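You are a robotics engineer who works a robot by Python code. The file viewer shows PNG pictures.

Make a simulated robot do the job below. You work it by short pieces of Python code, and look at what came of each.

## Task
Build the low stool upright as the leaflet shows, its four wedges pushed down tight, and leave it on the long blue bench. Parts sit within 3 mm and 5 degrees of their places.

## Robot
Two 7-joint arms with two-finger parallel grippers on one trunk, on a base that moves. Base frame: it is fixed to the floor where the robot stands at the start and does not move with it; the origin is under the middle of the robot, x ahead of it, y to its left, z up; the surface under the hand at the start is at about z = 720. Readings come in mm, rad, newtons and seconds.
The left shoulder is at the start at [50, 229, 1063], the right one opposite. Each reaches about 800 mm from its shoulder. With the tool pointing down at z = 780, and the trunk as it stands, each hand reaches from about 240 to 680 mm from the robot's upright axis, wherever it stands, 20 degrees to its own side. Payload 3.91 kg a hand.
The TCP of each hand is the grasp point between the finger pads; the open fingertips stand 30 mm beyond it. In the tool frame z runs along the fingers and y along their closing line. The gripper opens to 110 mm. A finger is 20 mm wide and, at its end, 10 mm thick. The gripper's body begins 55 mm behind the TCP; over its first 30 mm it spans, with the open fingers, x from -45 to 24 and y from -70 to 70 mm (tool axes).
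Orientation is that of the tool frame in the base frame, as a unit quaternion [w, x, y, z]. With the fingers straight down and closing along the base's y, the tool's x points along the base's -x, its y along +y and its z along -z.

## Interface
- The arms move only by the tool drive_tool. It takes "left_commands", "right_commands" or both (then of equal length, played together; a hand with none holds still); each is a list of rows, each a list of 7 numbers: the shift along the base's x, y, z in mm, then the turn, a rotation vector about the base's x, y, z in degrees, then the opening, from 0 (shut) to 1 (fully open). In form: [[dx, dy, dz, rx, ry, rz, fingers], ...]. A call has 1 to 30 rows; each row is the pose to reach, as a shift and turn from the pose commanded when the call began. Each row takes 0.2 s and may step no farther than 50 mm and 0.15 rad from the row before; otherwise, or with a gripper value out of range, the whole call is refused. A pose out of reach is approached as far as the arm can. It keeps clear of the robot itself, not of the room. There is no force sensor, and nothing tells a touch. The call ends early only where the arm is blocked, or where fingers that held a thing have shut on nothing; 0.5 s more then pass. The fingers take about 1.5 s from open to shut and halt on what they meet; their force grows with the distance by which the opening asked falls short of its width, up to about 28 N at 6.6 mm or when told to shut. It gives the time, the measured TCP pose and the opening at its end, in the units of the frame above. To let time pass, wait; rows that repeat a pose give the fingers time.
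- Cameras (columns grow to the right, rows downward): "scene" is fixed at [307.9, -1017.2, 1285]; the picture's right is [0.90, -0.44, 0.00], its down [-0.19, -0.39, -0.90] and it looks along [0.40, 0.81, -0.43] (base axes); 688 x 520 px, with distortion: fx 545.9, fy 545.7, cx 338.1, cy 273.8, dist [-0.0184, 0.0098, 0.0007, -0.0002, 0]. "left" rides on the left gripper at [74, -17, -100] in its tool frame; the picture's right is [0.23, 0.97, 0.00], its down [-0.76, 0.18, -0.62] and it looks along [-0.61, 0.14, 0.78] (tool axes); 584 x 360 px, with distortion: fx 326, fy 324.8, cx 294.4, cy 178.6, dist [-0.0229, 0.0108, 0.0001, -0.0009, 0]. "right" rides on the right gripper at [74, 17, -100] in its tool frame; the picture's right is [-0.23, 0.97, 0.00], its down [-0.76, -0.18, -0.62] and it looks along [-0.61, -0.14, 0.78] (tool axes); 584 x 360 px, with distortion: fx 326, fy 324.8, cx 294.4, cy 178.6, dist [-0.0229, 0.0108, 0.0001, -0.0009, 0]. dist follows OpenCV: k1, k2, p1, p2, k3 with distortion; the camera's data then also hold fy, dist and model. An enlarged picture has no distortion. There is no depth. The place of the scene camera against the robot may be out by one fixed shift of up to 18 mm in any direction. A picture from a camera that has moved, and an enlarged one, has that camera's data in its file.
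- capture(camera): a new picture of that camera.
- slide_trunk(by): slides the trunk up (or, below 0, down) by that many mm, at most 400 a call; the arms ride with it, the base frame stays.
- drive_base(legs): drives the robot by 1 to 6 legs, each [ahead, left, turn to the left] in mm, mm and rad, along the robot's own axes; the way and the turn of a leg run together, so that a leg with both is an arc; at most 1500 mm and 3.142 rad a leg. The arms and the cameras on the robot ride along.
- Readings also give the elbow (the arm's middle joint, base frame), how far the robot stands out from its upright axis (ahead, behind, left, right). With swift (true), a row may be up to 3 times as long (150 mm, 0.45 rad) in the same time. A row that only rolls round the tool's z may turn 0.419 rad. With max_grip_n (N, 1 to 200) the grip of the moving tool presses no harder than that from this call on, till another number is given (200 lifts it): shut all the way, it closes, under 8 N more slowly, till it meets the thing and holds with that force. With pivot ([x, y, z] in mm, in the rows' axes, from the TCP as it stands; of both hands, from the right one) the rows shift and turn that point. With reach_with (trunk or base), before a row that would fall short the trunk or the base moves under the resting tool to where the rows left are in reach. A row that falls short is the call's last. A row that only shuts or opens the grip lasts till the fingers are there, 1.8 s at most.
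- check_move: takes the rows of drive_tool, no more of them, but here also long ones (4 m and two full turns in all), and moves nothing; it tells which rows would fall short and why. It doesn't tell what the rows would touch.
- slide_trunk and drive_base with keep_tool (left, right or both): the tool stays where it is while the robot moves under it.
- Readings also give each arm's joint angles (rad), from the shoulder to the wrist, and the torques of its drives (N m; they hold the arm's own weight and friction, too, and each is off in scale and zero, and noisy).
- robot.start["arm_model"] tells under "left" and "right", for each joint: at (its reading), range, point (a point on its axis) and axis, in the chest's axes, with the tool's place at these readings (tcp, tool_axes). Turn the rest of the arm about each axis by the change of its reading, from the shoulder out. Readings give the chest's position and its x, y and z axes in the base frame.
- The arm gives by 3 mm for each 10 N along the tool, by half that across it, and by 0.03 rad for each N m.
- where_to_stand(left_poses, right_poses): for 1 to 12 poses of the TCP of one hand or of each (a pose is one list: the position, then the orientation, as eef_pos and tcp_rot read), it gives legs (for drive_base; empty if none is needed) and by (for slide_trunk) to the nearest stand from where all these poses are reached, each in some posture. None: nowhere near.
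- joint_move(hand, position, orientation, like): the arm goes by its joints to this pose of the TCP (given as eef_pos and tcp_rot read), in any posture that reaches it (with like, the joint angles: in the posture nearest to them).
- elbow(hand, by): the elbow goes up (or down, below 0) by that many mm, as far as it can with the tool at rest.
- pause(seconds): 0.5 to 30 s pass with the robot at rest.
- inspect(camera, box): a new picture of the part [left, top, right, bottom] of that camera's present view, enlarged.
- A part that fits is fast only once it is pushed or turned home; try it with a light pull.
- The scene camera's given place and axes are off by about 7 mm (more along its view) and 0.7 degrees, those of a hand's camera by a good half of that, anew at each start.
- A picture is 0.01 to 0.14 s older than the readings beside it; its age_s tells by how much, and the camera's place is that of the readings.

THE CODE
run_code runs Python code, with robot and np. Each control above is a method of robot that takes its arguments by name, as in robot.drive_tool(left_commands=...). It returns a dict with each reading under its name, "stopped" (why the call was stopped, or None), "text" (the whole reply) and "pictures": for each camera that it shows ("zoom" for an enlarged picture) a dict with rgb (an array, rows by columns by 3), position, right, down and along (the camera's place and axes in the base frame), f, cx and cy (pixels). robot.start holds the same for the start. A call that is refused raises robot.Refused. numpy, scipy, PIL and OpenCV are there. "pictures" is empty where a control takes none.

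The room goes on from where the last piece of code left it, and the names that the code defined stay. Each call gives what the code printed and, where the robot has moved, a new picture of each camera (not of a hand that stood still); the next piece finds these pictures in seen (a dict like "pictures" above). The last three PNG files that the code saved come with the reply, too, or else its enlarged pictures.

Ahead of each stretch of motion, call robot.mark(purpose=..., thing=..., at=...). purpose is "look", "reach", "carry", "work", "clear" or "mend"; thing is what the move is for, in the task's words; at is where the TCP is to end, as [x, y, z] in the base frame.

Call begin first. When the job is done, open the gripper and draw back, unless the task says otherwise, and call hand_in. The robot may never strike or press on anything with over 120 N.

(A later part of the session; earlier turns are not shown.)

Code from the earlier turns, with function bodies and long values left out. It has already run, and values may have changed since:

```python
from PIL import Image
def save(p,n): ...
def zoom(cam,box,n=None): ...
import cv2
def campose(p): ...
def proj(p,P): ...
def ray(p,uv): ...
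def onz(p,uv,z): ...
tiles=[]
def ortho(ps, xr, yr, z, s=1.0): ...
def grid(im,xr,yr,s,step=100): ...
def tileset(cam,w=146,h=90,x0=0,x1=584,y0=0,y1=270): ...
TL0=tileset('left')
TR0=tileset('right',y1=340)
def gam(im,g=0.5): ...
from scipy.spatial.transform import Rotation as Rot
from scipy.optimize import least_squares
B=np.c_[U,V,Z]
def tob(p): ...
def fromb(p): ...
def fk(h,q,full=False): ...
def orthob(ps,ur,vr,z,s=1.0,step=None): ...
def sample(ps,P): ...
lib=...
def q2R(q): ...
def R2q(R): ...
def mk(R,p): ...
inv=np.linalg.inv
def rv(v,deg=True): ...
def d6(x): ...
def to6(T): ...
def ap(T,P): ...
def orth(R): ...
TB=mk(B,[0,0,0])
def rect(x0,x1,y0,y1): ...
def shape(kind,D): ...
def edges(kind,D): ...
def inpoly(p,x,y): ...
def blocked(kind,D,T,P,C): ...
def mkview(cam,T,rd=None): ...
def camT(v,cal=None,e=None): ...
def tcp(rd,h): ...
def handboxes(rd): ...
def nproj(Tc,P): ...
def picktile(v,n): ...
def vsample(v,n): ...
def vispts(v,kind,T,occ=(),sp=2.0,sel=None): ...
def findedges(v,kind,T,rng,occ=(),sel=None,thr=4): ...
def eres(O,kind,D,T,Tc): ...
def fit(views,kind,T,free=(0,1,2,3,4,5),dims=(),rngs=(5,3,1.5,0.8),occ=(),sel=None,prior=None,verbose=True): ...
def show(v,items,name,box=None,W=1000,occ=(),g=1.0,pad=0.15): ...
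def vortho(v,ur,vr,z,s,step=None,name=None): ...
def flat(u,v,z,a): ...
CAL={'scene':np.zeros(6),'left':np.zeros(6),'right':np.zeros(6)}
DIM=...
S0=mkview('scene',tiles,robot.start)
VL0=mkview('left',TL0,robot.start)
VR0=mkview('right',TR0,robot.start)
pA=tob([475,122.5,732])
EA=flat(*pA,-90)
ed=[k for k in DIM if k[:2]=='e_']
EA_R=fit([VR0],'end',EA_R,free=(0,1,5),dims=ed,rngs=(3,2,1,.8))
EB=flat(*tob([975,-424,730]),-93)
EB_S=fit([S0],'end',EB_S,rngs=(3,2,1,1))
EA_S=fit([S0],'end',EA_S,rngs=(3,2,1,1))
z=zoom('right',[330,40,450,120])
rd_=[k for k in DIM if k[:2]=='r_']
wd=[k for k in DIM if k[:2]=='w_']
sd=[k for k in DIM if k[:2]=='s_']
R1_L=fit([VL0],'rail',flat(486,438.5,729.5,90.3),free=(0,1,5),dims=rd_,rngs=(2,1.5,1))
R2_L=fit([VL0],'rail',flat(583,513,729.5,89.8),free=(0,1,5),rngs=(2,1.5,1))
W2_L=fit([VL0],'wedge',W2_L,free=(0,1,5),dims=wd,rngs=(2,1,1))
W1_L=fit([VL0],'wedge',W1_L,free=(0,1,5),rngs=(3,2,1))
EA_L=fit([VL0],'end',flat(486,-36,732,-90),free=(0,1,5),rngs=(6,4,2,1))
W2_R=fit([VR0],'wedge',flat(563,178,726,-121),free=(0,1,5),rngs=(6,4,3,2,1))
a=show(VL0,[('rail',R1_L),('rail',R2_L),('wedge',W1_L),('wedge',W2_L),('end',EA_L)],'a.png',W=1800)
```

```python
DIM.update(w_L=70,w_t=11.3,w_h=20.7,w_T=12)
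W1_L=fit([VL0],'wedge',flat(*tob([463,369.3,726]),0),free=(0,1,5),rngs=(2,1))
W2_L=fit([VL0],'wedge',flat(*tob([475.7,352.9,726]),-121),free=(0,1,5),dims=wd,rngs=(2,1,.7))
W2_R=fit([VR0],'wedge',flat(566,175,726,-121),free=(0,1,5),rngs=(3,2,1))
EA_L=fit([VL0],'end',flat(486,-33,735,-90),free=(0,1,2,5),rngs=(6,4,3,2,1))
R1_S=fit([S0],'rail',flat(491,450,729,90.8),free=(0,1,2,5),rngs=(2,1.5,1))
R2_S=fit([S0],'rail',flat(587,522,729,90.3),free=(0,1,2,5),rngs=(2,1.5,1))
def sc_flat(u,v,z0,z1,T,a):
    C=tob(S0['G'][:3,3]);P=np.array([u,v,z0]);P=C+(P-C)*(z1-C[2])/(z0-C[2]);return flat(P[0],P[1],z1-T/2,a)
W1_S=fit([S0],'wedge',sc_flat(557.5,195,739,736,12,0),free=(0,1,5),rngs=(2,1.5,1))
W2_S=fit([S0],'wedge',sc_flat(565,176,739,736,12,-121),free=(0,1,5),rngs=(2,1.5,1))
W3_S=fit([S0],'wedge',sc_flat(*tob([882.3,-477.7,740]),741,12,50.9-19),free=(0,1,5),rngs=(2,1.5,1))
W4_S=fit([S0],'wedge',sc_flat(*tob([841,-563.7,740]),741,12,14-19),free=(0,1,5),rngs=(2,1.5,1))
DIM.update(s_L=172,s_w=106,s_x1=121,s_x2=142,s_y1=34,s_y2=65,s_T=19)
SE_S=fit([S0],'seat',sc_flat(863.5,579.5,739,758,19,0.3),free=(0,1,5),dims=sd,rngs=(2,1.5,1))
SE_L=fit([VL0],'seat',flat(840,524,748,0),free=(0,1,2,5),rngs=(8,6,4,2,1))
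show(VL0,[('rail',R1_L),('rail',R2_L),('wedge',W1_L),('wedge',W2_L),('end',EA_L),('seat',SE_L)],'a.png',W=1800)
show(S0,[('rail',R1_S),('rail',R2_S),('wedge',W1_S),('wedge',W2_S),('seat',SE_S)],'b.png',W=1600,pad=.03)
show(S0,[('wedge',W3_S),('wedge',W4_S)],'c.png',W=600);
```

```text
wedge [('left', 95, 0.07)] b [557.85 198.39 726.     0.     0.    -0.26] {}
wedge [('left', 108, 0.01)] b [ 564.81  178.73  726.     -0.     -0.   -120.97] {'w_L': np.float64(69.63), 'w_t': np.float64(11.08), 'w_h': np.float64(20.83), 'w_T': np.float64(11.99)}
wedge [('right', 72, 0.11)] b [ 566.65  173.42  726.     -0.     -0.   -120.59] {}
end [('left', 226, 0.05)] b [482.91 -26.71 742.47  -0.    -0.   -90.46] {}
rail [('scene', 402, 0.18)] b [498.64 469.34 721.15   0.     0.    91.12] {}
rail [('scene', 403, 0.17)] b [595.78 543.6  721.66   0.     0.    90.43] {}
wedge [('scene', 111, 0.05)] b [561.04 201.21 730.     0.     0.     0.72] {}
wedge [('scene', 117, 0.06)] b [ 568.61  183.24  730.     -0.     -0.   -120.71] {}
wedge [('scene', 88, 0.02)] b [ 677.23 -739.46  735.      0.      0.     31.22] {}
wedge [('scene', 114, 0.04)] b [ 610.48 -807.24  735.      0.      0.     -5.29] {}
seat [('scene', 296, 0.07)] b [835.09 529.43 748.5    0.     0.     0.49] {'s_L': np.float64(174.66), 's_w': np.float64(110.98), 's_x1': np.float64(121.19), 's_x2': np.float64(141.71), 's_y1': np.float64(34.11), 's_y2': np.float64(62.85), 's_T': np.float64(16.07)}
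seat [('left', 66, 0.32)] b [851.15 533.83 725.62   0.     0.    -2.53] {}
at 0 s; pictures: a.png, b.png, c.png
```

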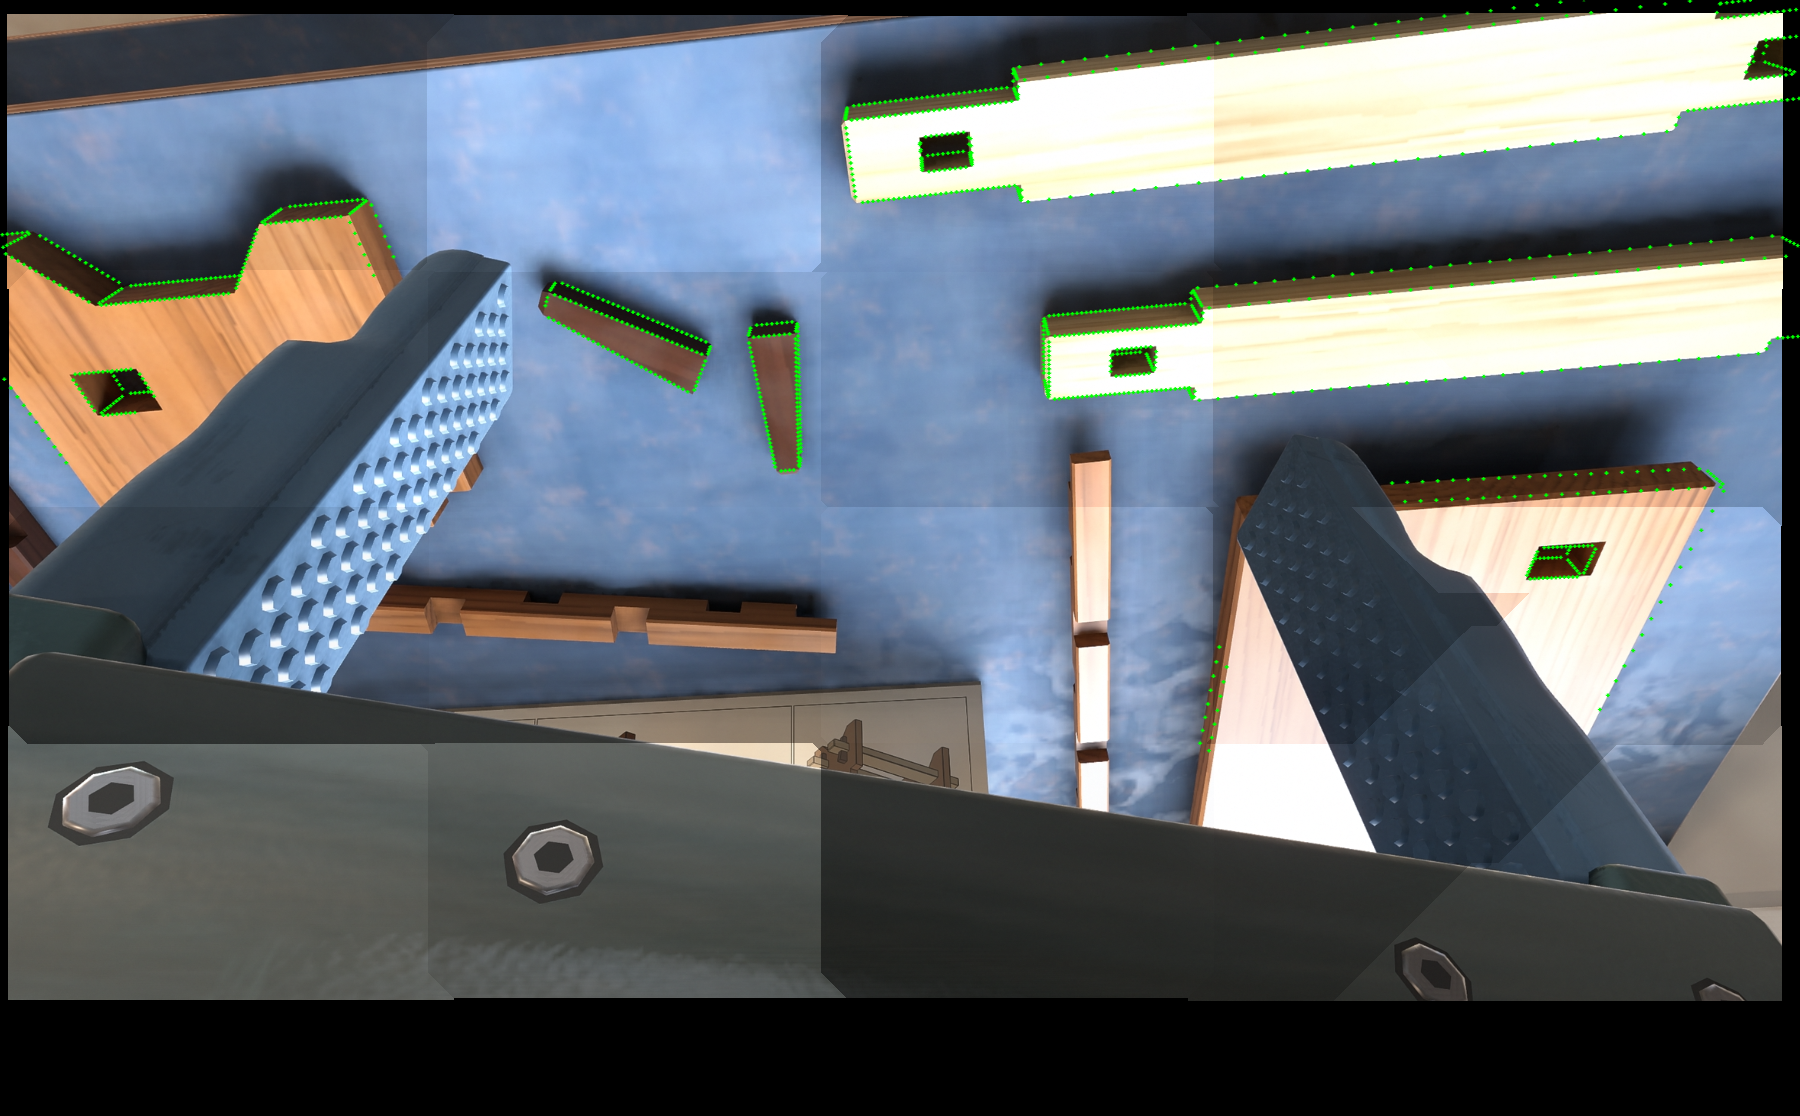

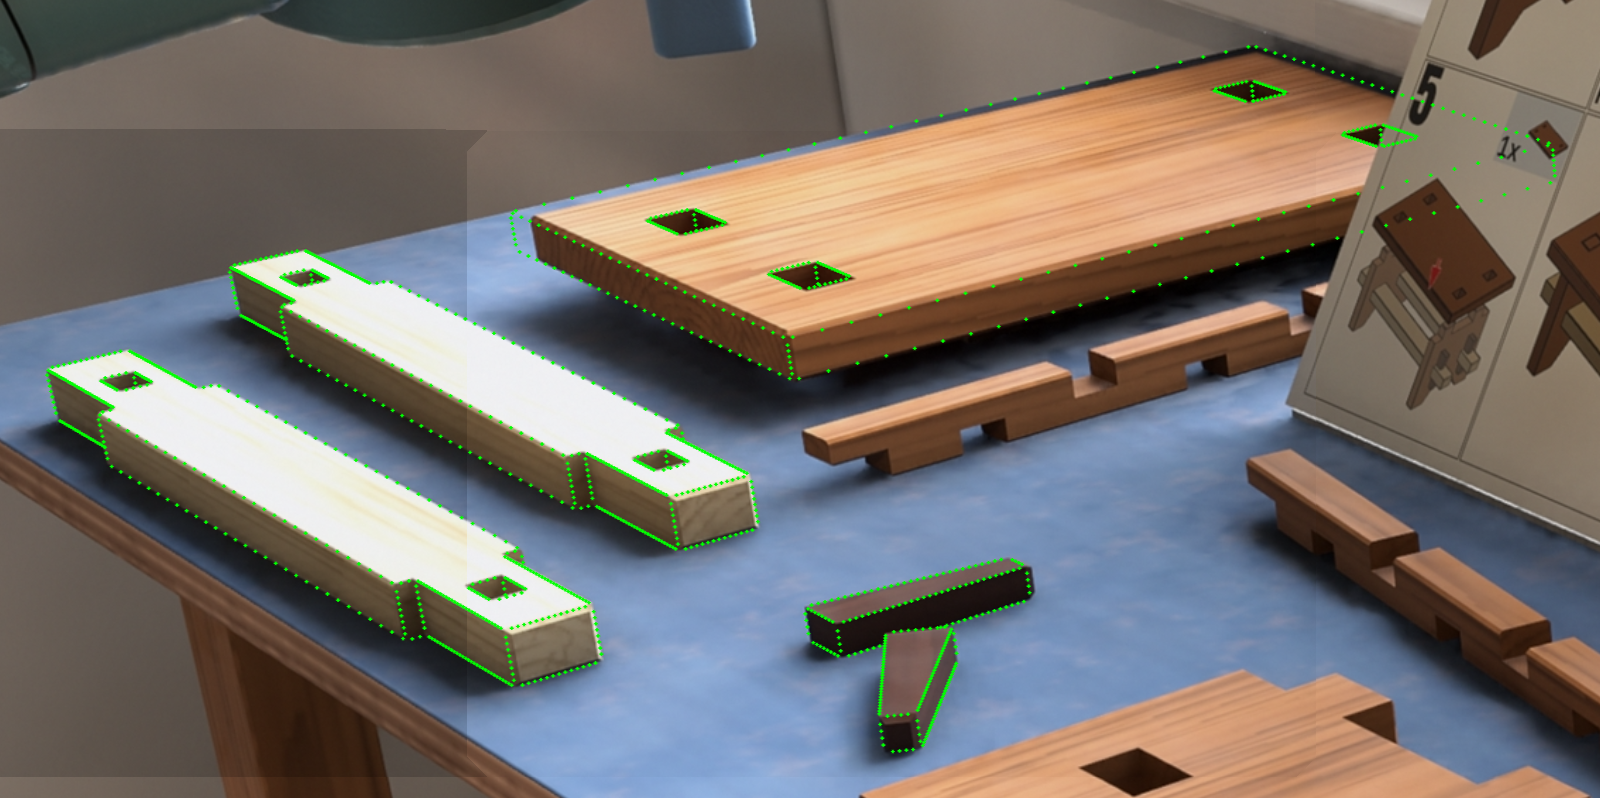

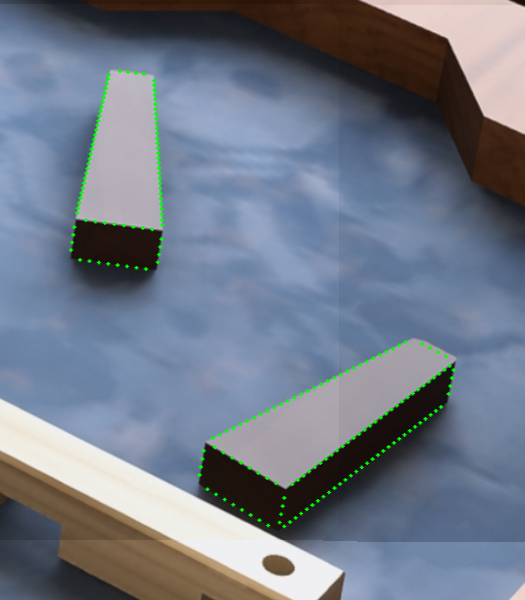

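```python
lib2='''
from scipy.sparse import lil_matrix
GP={'z0':720.0}
def objT(o,D,e=None,z0=None):
    T=o['T']@d6(np.zeros(6) if e is None else e)
    if o.get('on')=='flat': T=T.copy();T[2,3]=(GP['z0'] if z0 is None else z0)+shape(o['kind'],D)[1]/2
    if o.get('on')=='stand': T=T.copy();T[2,3]=(GP['z0'] if z0 is None else z0)
    return T
def addobs(v,name,T,rng=0.8,occ=(),sel=None):
    global OBS
    O=findedges(v,OBJ[name]['kind'],T,rng,occ,sel)
    OBS=[o for o in OBS if not(o[0] is v and o[1]==name)]
    if O is not None: OBS.append((v,name,O))
def bundle(dims,iters=8,sig=0.35,verbose=True,extra=None):
    idx={};x=[];pr=[];mu=[]
    def add(k,val,s,m=None):
        val=np.atleast_1d(val).astype(float);idx[k]=np.arange(len(x),len(x)+len(val));x.extend(val);pr.extend(np.broadcast_to(s,val.shape));mu.extend(val if m is None else np.broadcast_to(m,val.shape))
    add('scene',CAL['scene'],[10,10,12,.5,.5,.5],0)
    for h in('left','right'): add(h,CAL[h],[2.2,2.2,3.5,.3,.3,.3],0)
    add('z0',GP['z0'],4,720)
    for k in dims: add(k,DIM[k],10)
    for v,n,O in OBS:
        if v['cam']!='scene' and id(v) not in idx: add(id(v),v['e'],[.35,.35,.35,.07,.07,.07],0)
        if ('o',n) not in idx: add(('o',n),np.zeros(len(OBJ[n]['free'])),100)
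    x=np.array(x);pr=np.array(pr);mu=np.array(mu)
    def oe(n,x):
        e=np.zeros(6);e[list(OBJ[n]['free'])]=x[idx[('o',n)]];return e
    def res(ob,x):
        v,n,O=ob;o=OBJ[n];D=dict(DIM);D.update({k:x[idx[k][0]] for k in dims})
        T=objT(o,D,oe(n,x),x[idx['z0'][0]]);e=x[idx[id(v)]] if id(v) in idx else np.zeros(6)
        if o.get('hand'):
            h=o['hand']
            if h==v['cam']: return eres(O,o['kind'],D,T,MOUNT[h]@d6(x[idx[h]]))
            vh=v['sib'][h];T=vh['G']@d6(x[idx[id(vh)]] if id(vh) in idx else np.zeros(6))@inv(MOUNT[h])@T
        return eres(O,o['kind'],D,T,v['G']@d6(x[idx[v['cam']]])@d6(e))
    for it in range(iters):
        H=np.diag(1/pr**2);g=(x-mu)/pr**2;c=max(0.2,8*0.4**it)
        for ob in OBS:
            v,n,O=ob;k0=OBJ[n]['kind'][0]
            J=list(idx[v['cam']])+list(idx['z0'])+list(idx[('o',n)])+[idx[k][0] for k in dims if k[0]==k0]+(list(idx[id(v)]) if id(v) in idx else [])
            h=OBJ[n].get('hand')
            if h and h!=v['cam'] and id(v['sib'][h]) in idx: J+=list(idx[id(v['sib'][h])])
            r=res(ob,x);A=[]
            for j in J:
                y=x.copy();y[j]+=1e-3;A.append((res(ob,y)-r)/1e-3)
            A=np.array(A).T;w=1/(1+(r/c)**2)/sig**2/np.sqrt(np.bincount(O[:,0].astype(int))[O[:,0].astype(int)])
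            H[np.ix_(J,J)]+=A.T@(A*w[:,None]);g[J]+=A.T@(w*r)
        for co,val,s in (extra or []):
            a=np.zeros(len(x))
            for k,cf in co.items(): a[idx[k][0]]=cf
            H+=np.outer(a,a)/s**2;g+=a*(a@x-val)/s**2
        x=x-np.linalg.solve(H,g)
    sd=np.sqrt(np.diag(inv(H)))
    if verbose: print([(ob[0]['cam'][0],ob[1],round(float(np.median(abs(res(ob,x)))),2)) for ob in OBS])
    for c in CAL: CAL[c]=x[idx[c]]
    GP['z0']=x[idx['z0'][0]];DIM.update({k:float(x[idx[k][0]]) for k in dims})
    for v,n,O in OBS:
        if id(v) in idx: v['e']=x[idx[id(v)]]
    for n,o in OBJ.items():
        if ('o',n) in idx: o['T']=objT(o,DIM,oe(n,x))
    if verbose:
        for c in CAL: print(c,CAL[c],sd[idx[c]])
        print('z0',GP['z0'],sd[idx['z0']]);print({k:round(DIM[k],2) for k in dims})
        for n,o in OBJ.items():
            if ('o',n) in idx: print(n,to6((np.eye(4) if o.get('hand') else inv(TB))@o['T']),sd[idx[('o',n)]])
'''
exec(lib2)
DIM.update(s_L=171,s_w=104.5,s_x1=121,s_x2=141.7,s_y1=34,s_y2=64,s_T=18)
leaf=[(('box',3,205,150),TB@mk(rv([0,20,0]),[850,90,870]))]
SE_S=fit([S0],'seat',SE_S@d6([0,0,-1,0,0,0]),free=(0,1,5),dims=sd,rngs=(1.2,1,.8),occ=leaf)
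SE_L=fit([VL0],'seat',flat(835,522,748,0),free=(0,1,5),rngs=(4,3,2,1))
OBJ={}
for n,k,T,fr,on in [('EA','end',EA_R,(0,1,2,5),None),('EB','end',flat(750,-732,752,-93),(0,1,2,5),None),('R1','rail',R1_L,(0,1,5),'flat'),('R2','rail',R2_L,(0,1,5),'flat'),('W1','wedge',W1_L,(0,1,5),'flat'),('W2','wedge',W2_L,(0,1,5),'flat'),('W3','wedge',W3_S,(0,1,5),'flat'),('W4','wedge',W4_S,(0,1,5),'flat'),('SE','seat',SE_S,(0,1,2,5),None)]:
    OBJ[n]=dict(kind=k,T=T.copy(),free=fr,on=on)
OBS=[]
for v,n,T in [(S0,'EA',EA_S),(S0,'EB',EB_S),(S0,'R1',R1_S),(S0,'R2',R2_S),(S0,'W1',W1_S),(S0,'W2',W2_S),(S0,'W3',W3_S),(S0,'W4',W4_S),(S0,'SE',SE_S),(VL0,'EA',EA_L),(VL0,'R1',R1_L),(VL0,'R2',R2_L),(VL0,'W1',W1_L),(VL0,'W2',W2_L),(VL0,'SE',SE_L),(VR0,'EA',EA_R),(VR0,'W2',W2_R)]:
    addobs(v,n,T,1.0,occ=leaf)
bundle(list(DIM))
show(VL0,[(OBJ[n]['kind'],OBJ[n]['T']) for n in ['SE','R2']],'a.png',W=1200)
show(S0,[(OBJ[n]['kind'],OBJ[n]['T']) for n in ['SE','R1','R2','EA','W1','W2']],'b.png',W=1600,pad=.03,occ=leaf);
```

```text
seat [('scene', 279, 0.06)] b [833.95 526.53 747.5    0.     0.     0.59] {'s_L': np.float64(169.72), 's_w': np.float64(101.52), 's_x1': np.float64(120.98), 's_x2': np.float64(141.51), 's_y1': np.float64(34.63), 's_y2': np.float64(63.6), 's_T': np.float64(19.36)}
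seat [('left', 102, 0.13)] b [831.24 522.89 748.     0.     0.     0.03] {}
[('s', 'EA', 0.07), ('s', 'EB', 0.06), ('s', 'R1', 0.08), ('s', 'R2', 0.08), ('s', 'W1', 0.05), ('s', 'W2', 0.05), ('s', 'W3', 0.05), ('s', 'W4', 0.06), ('s', 'SE', 0.09), ('l', 'EA', 0.04), ('l', 'R1', 0.06), ('l', 'R2', 0.04), ('l', 'W1', 0.03), ('l', 'W2', 0.02), ('l', 'SE', 0.08), ('r', 'EA', 0.05), ('r', 'W2', 0.02)]
scene [ 0.63 12.    3.52  0.14 -0.06  0.4 ] [4.84 2.57 6.53 0.03 0.16 0.08]
left [-0.79  0.05  5.08  0.01  0.19 -0.1 ] [1.92 1.7  2.24 0.12 0.13 0.15]
right [ 0.28  0.29 -7.02  0.1   0.2   0.16] [1.82 1.71 2.23 0.15 0.18 0.17]
z0 719.2802562140625 [2.64]
{'e_w': 89.6, 'e_a': 54.05, 'e_b': 29.92, 'e_h': 26.0, 'e_H': 130.27, 'e_t1': 34.97, 'e_t2': 65.03, 'e_th': 148.66, 'e_m1': 29.88, 'e_m2': 60.13, 'e_z1': 54.97, 'e_z2': 75.2, 'e_T': 19.88, 'r_L': 183.68, 'r_s': 120.23, 'r_w': 21.65, 'r_t': 15.12, 'r_h1': 138.4, 'r_h2': 157.18, 'r_hw': 6.26, 'r_T': 19.98, 's_L': 168.59, 's_w': 102.66, 's_x1': 120.02, 's_x2': 140.56, 's_y1': 35.21, 's_y2': 64.65, 's_T': 19.5, 'w_L': 69.18, 'w_t': 10.98, 'w_h': 20.63, 'w_T': 11.95}
EA [489.61 -33.78 729.38  -0.    -0.   -90.24] [1.91 2.12 2.61 0.18]
EB [ 764.21 -725.45  729.23   -0.     -0.    -93.06] [5.01 4.02 2.77 0.19]
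R1 [487.46 437.06 729.27   0.     0.    90.64] [2.53 2.36 0.18]
R2 [583.44 511.07 729.27   0.     0.    89.89] [2.9  2.67 0.18]
W1 [559.8  199.23 725.26   0.     0.     0.08] [2.27 1.89 0.29]
W2 [ 566.69  179.89  725.26   -0.     -0.   -120.78] [1.98 2.19 0.24]
W3 [ 671.84 -740.73  725.26    0.      0.     31.08] [3.45 5.2  0.3 ]
W4 [ 604.88 -808.21  725.26    0.      0.     -5.5 ] [3.79 5.26 0.3 ]
SE [832.57 522.59 744.06   0.     0.    -0.05] [3.6  3.27 2.57 0.2 ]
at 0 s; pictures: a.png, b.png
```

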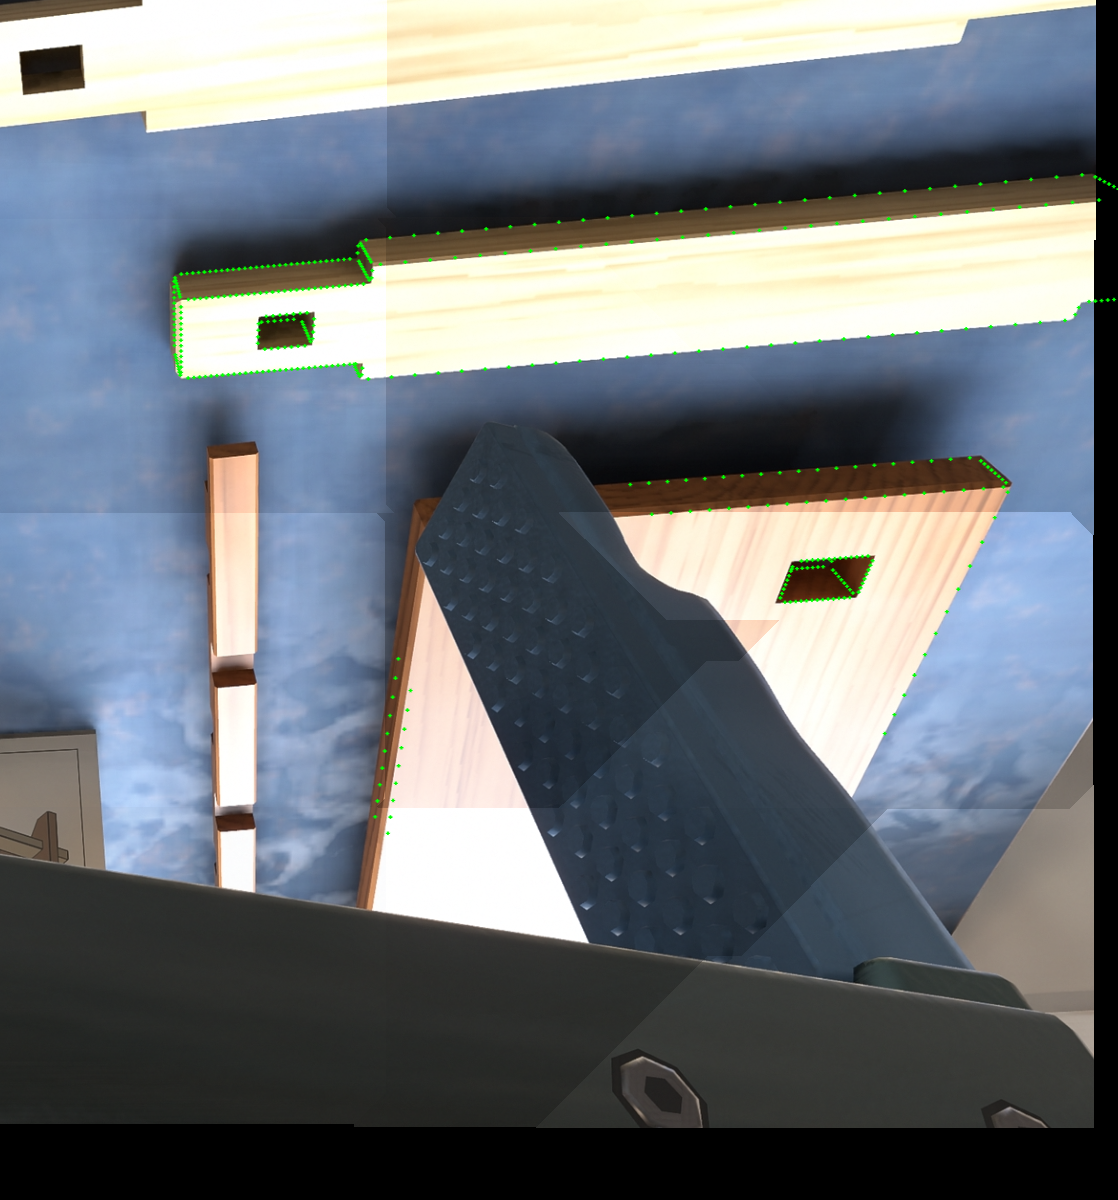

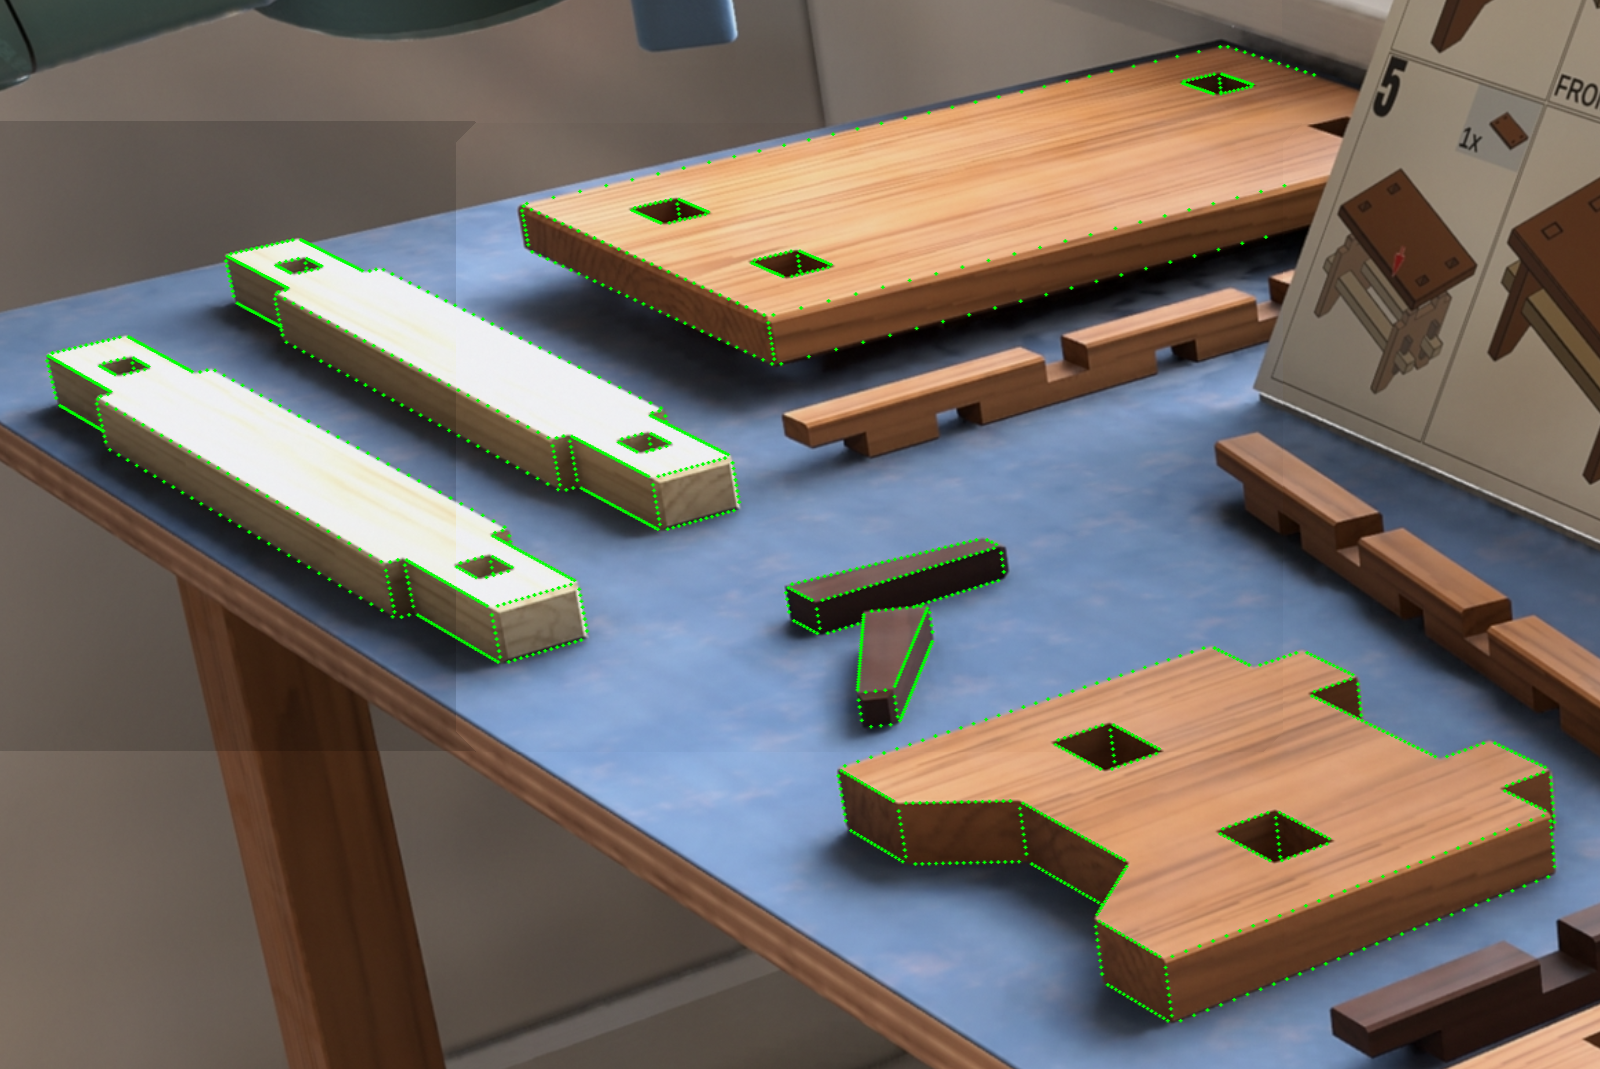

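```python
ps=robot.start['pictures']['scene']
for P in [(295,295,250),(295,295,0),(295,0,250),(209,209,250),(260,260,250),(250,200,300)]: print(P,proj(ps,P))
a=vortho(S0,(-400,900),(-1600,1400),0,0.5,200);b=vortho(VR0,(-400,900),(-1600,1400),0,0.5,200)
Image.fromarray(np.vstack([a,b])).save('a.png')
z=zoom('scene',[480,0,688,200]); im=z['rgb'].astype(float); c=im[50:400,150:500]; m=c.mean((0,1)); Image.fromarray(np.clip((im-m)*5+128,0,255).astype('u1')).save('b.png')
show(VR0,[],'c.png',box=[-.92,-.57,.92,.57],W=1600,g=.8);
```

```text
(295, 295, 250) [124.84 428.58]
(295, 295, 0) [139.23 494.2 ]
(295, 0, 250) [140.61 506.75]
(209, 209, 250) [ 93.98 459.19]
(260, 260, 250) [112.8  440.52]
(250, 200, 300) [107.63 441.58]
at 0 s; pictures: a.png, b.png, c.png
```

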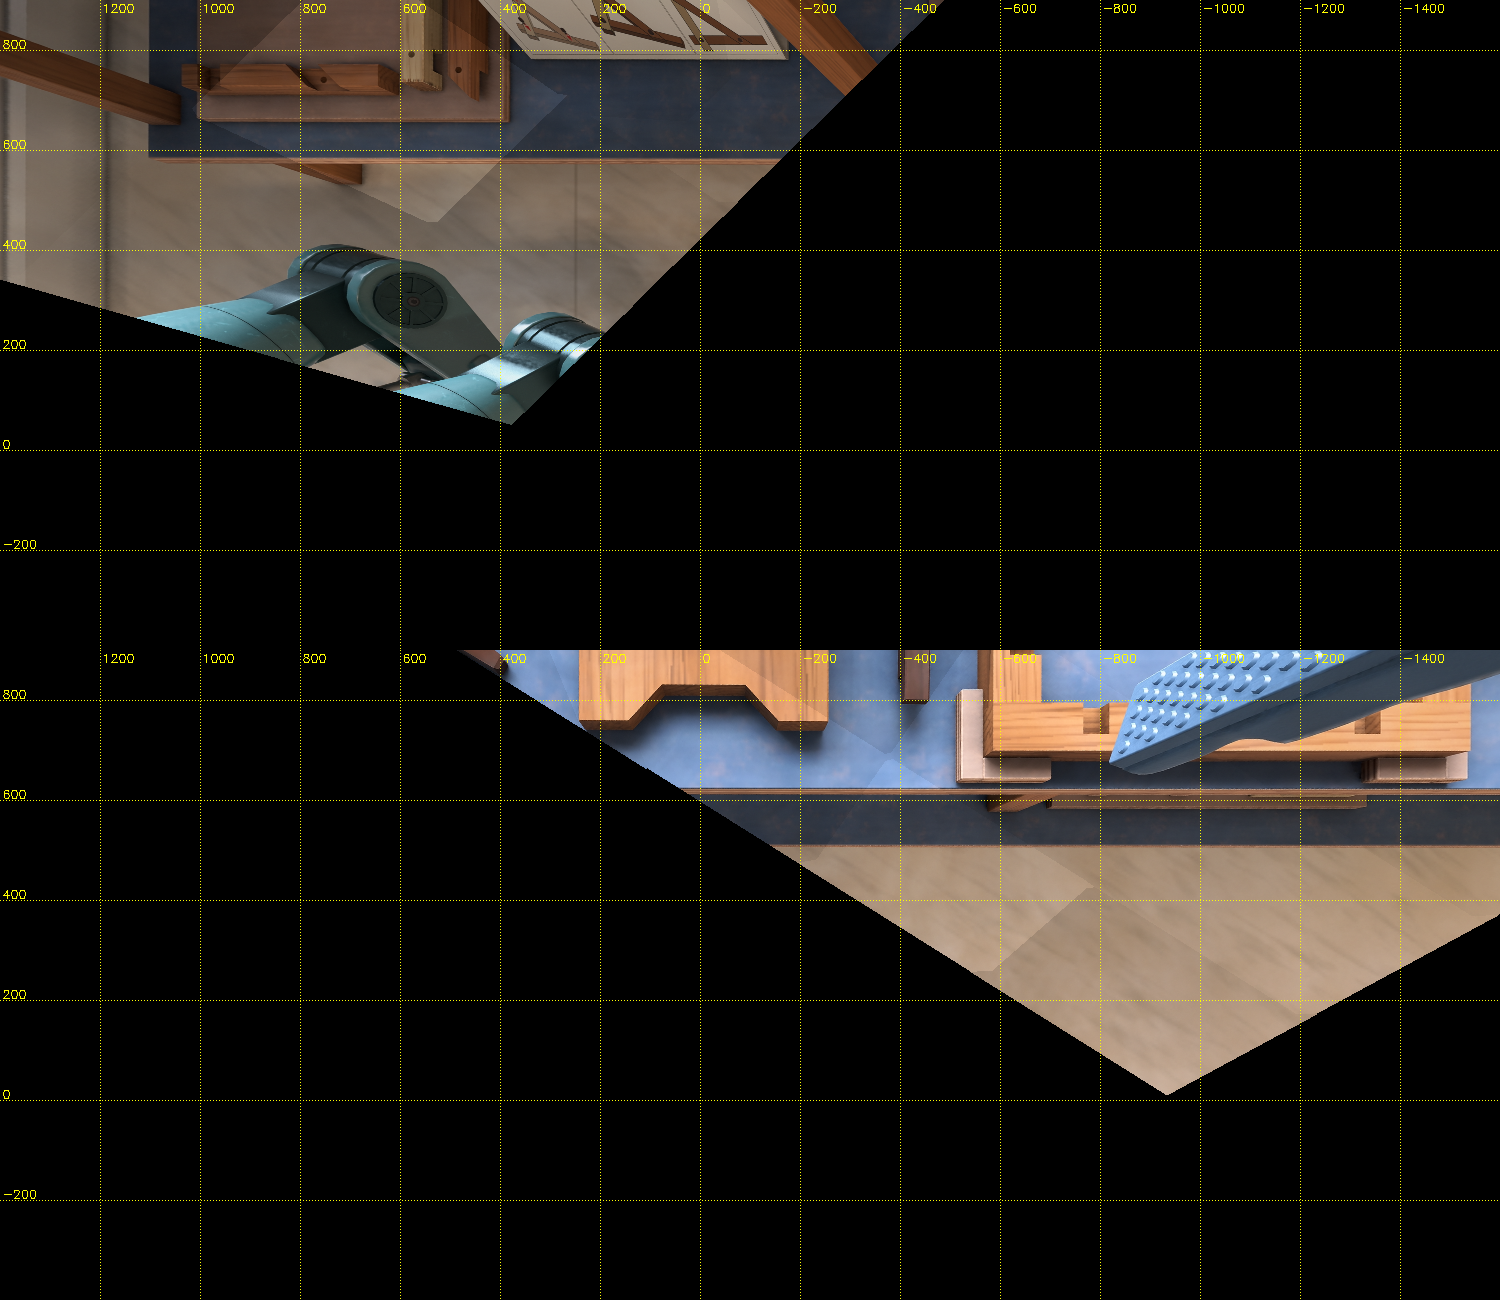

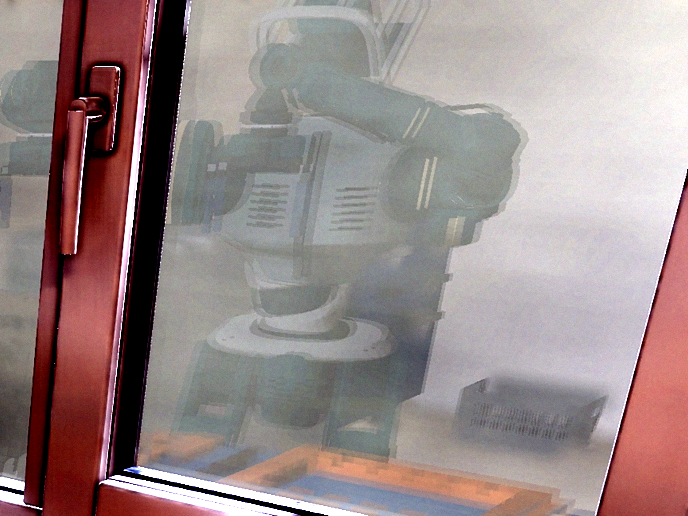

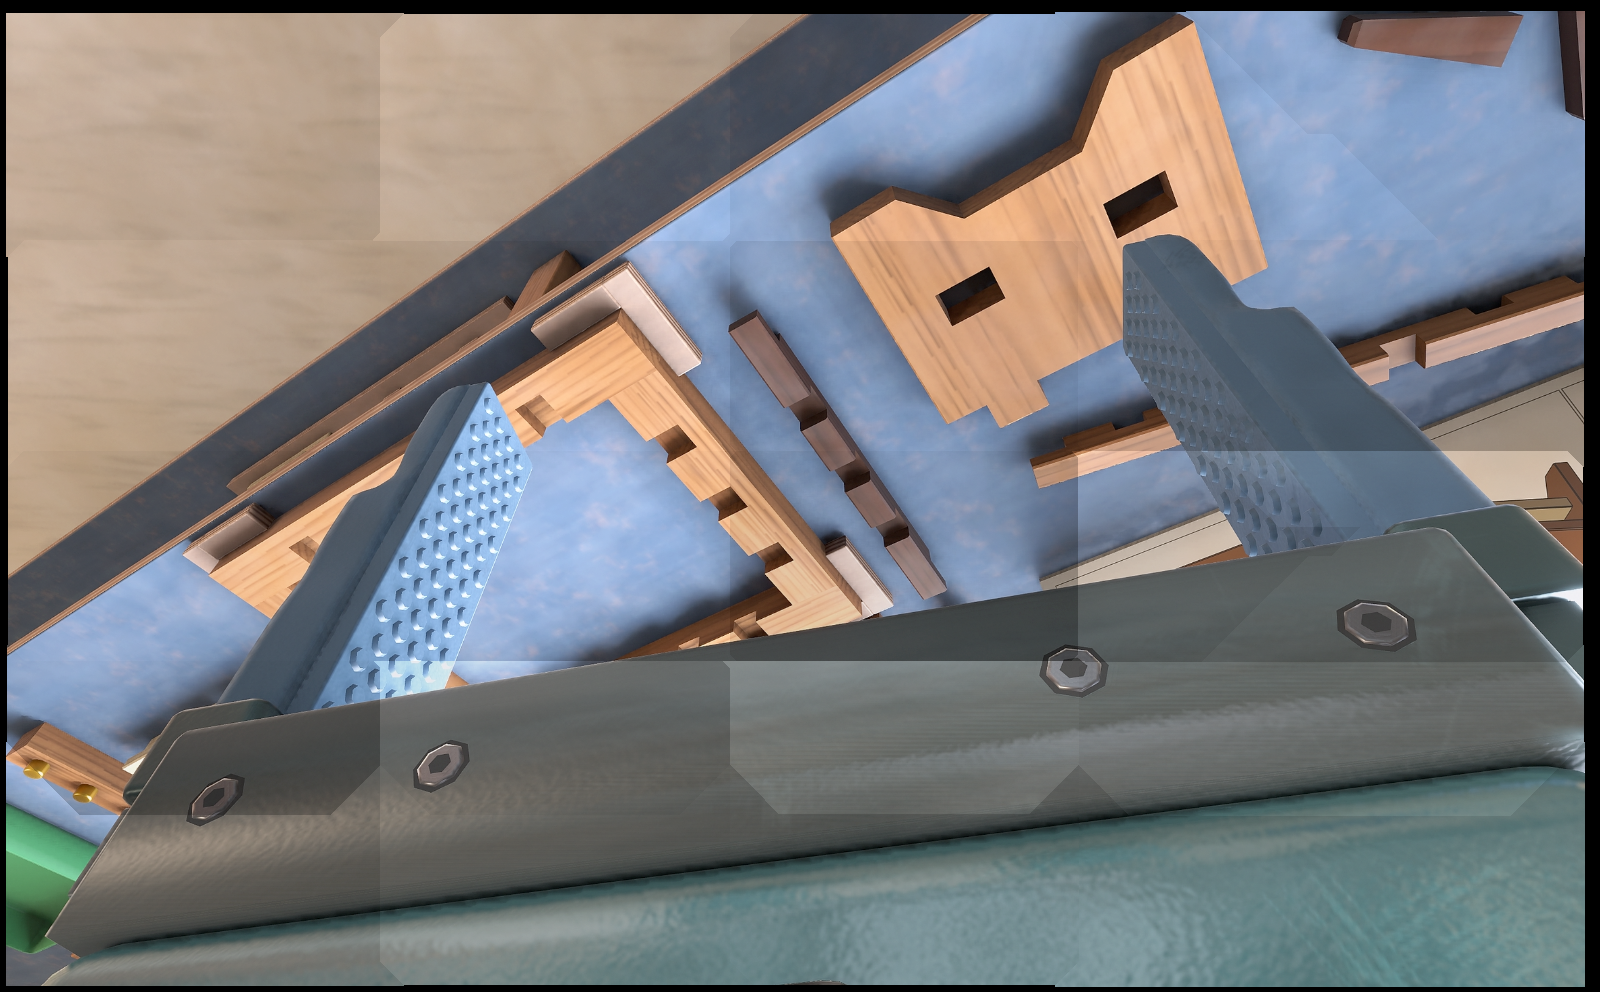

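```python
MOUNT={}
for h,v in(('left',VL0),('right',VR0)):
    MOUNT[h]=inv(tcp(robot.start,h))@v['G'];print(h,MOUNT[h].round(4).tolist())
def tortho(v,Tc,T,ar,br,s,name=None,step=10,g=1.0):
    # picture of plane z=0 of frame T; right=+x, down=+y
    X,Y=np.meshgrid(np.arange(ar[0],ar[1],1/s),np.arange(br[0],br[1],1/s))
    im=gam(vsample(v,nproj(Tc,ap(T,np.stack([X,Y,0*X],-1)))),g)
    if step:
        for a in np.arange(np.ceil(ar[0]/step)*step,ar[1],step):
            c=int(round((a-ar[0])*s));im[::4,min(c,im.shape[1]-1)]=(255,255,0);cv2.putText(im,'%d'%a,(c+2,10),0,.35,(255,255,0))
        for b in np.arange(np.ceil(br[0]/step)*step,br[1],step):
            r=int(round((b-br[0])*s));im[min(r,im.shape[0]-1),::4]=(255,255,0);cv2.putText(im,'%d'%b,(0,r-2),0,.35,(255,255,0))
    if name: Image.fromarray(im).save(name)
    return im
ims=[]
for h,v in(('left',VL0),('right',VR0)):
    for s in(-1,1):
        T=mk(np.array([[1,0,0],[0,0,1],[0,-1,0.]]).T,[0,55*s,0])
        ims.append(tortho(v,MOUNT[h]@d6(CAL[h]),T,(-22,22),(-50,45),9,g=.7))
Image.fromarray(np.hstack(ims)).save('a.png')
```

```text
left [[0.23, -0.7608, -0.6069, 74.1651], [0.9732, 0.1788, 0.1447, -17.6427], [-0.0016, -0.6239, 0.7815, -97.1651], [0.0, 0.0, 0.0, 1.0]]
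right [[-0.2283, -0.7619, -0.6062, 73.5705], [0.9736, -0.1787, -0.1421, 16.3474], [-0.0, -0.6226, 0.7825, -98.5474], [0.0, 0.0, 0.0, 1.0]]
at 0 s; pictures: a.png
```

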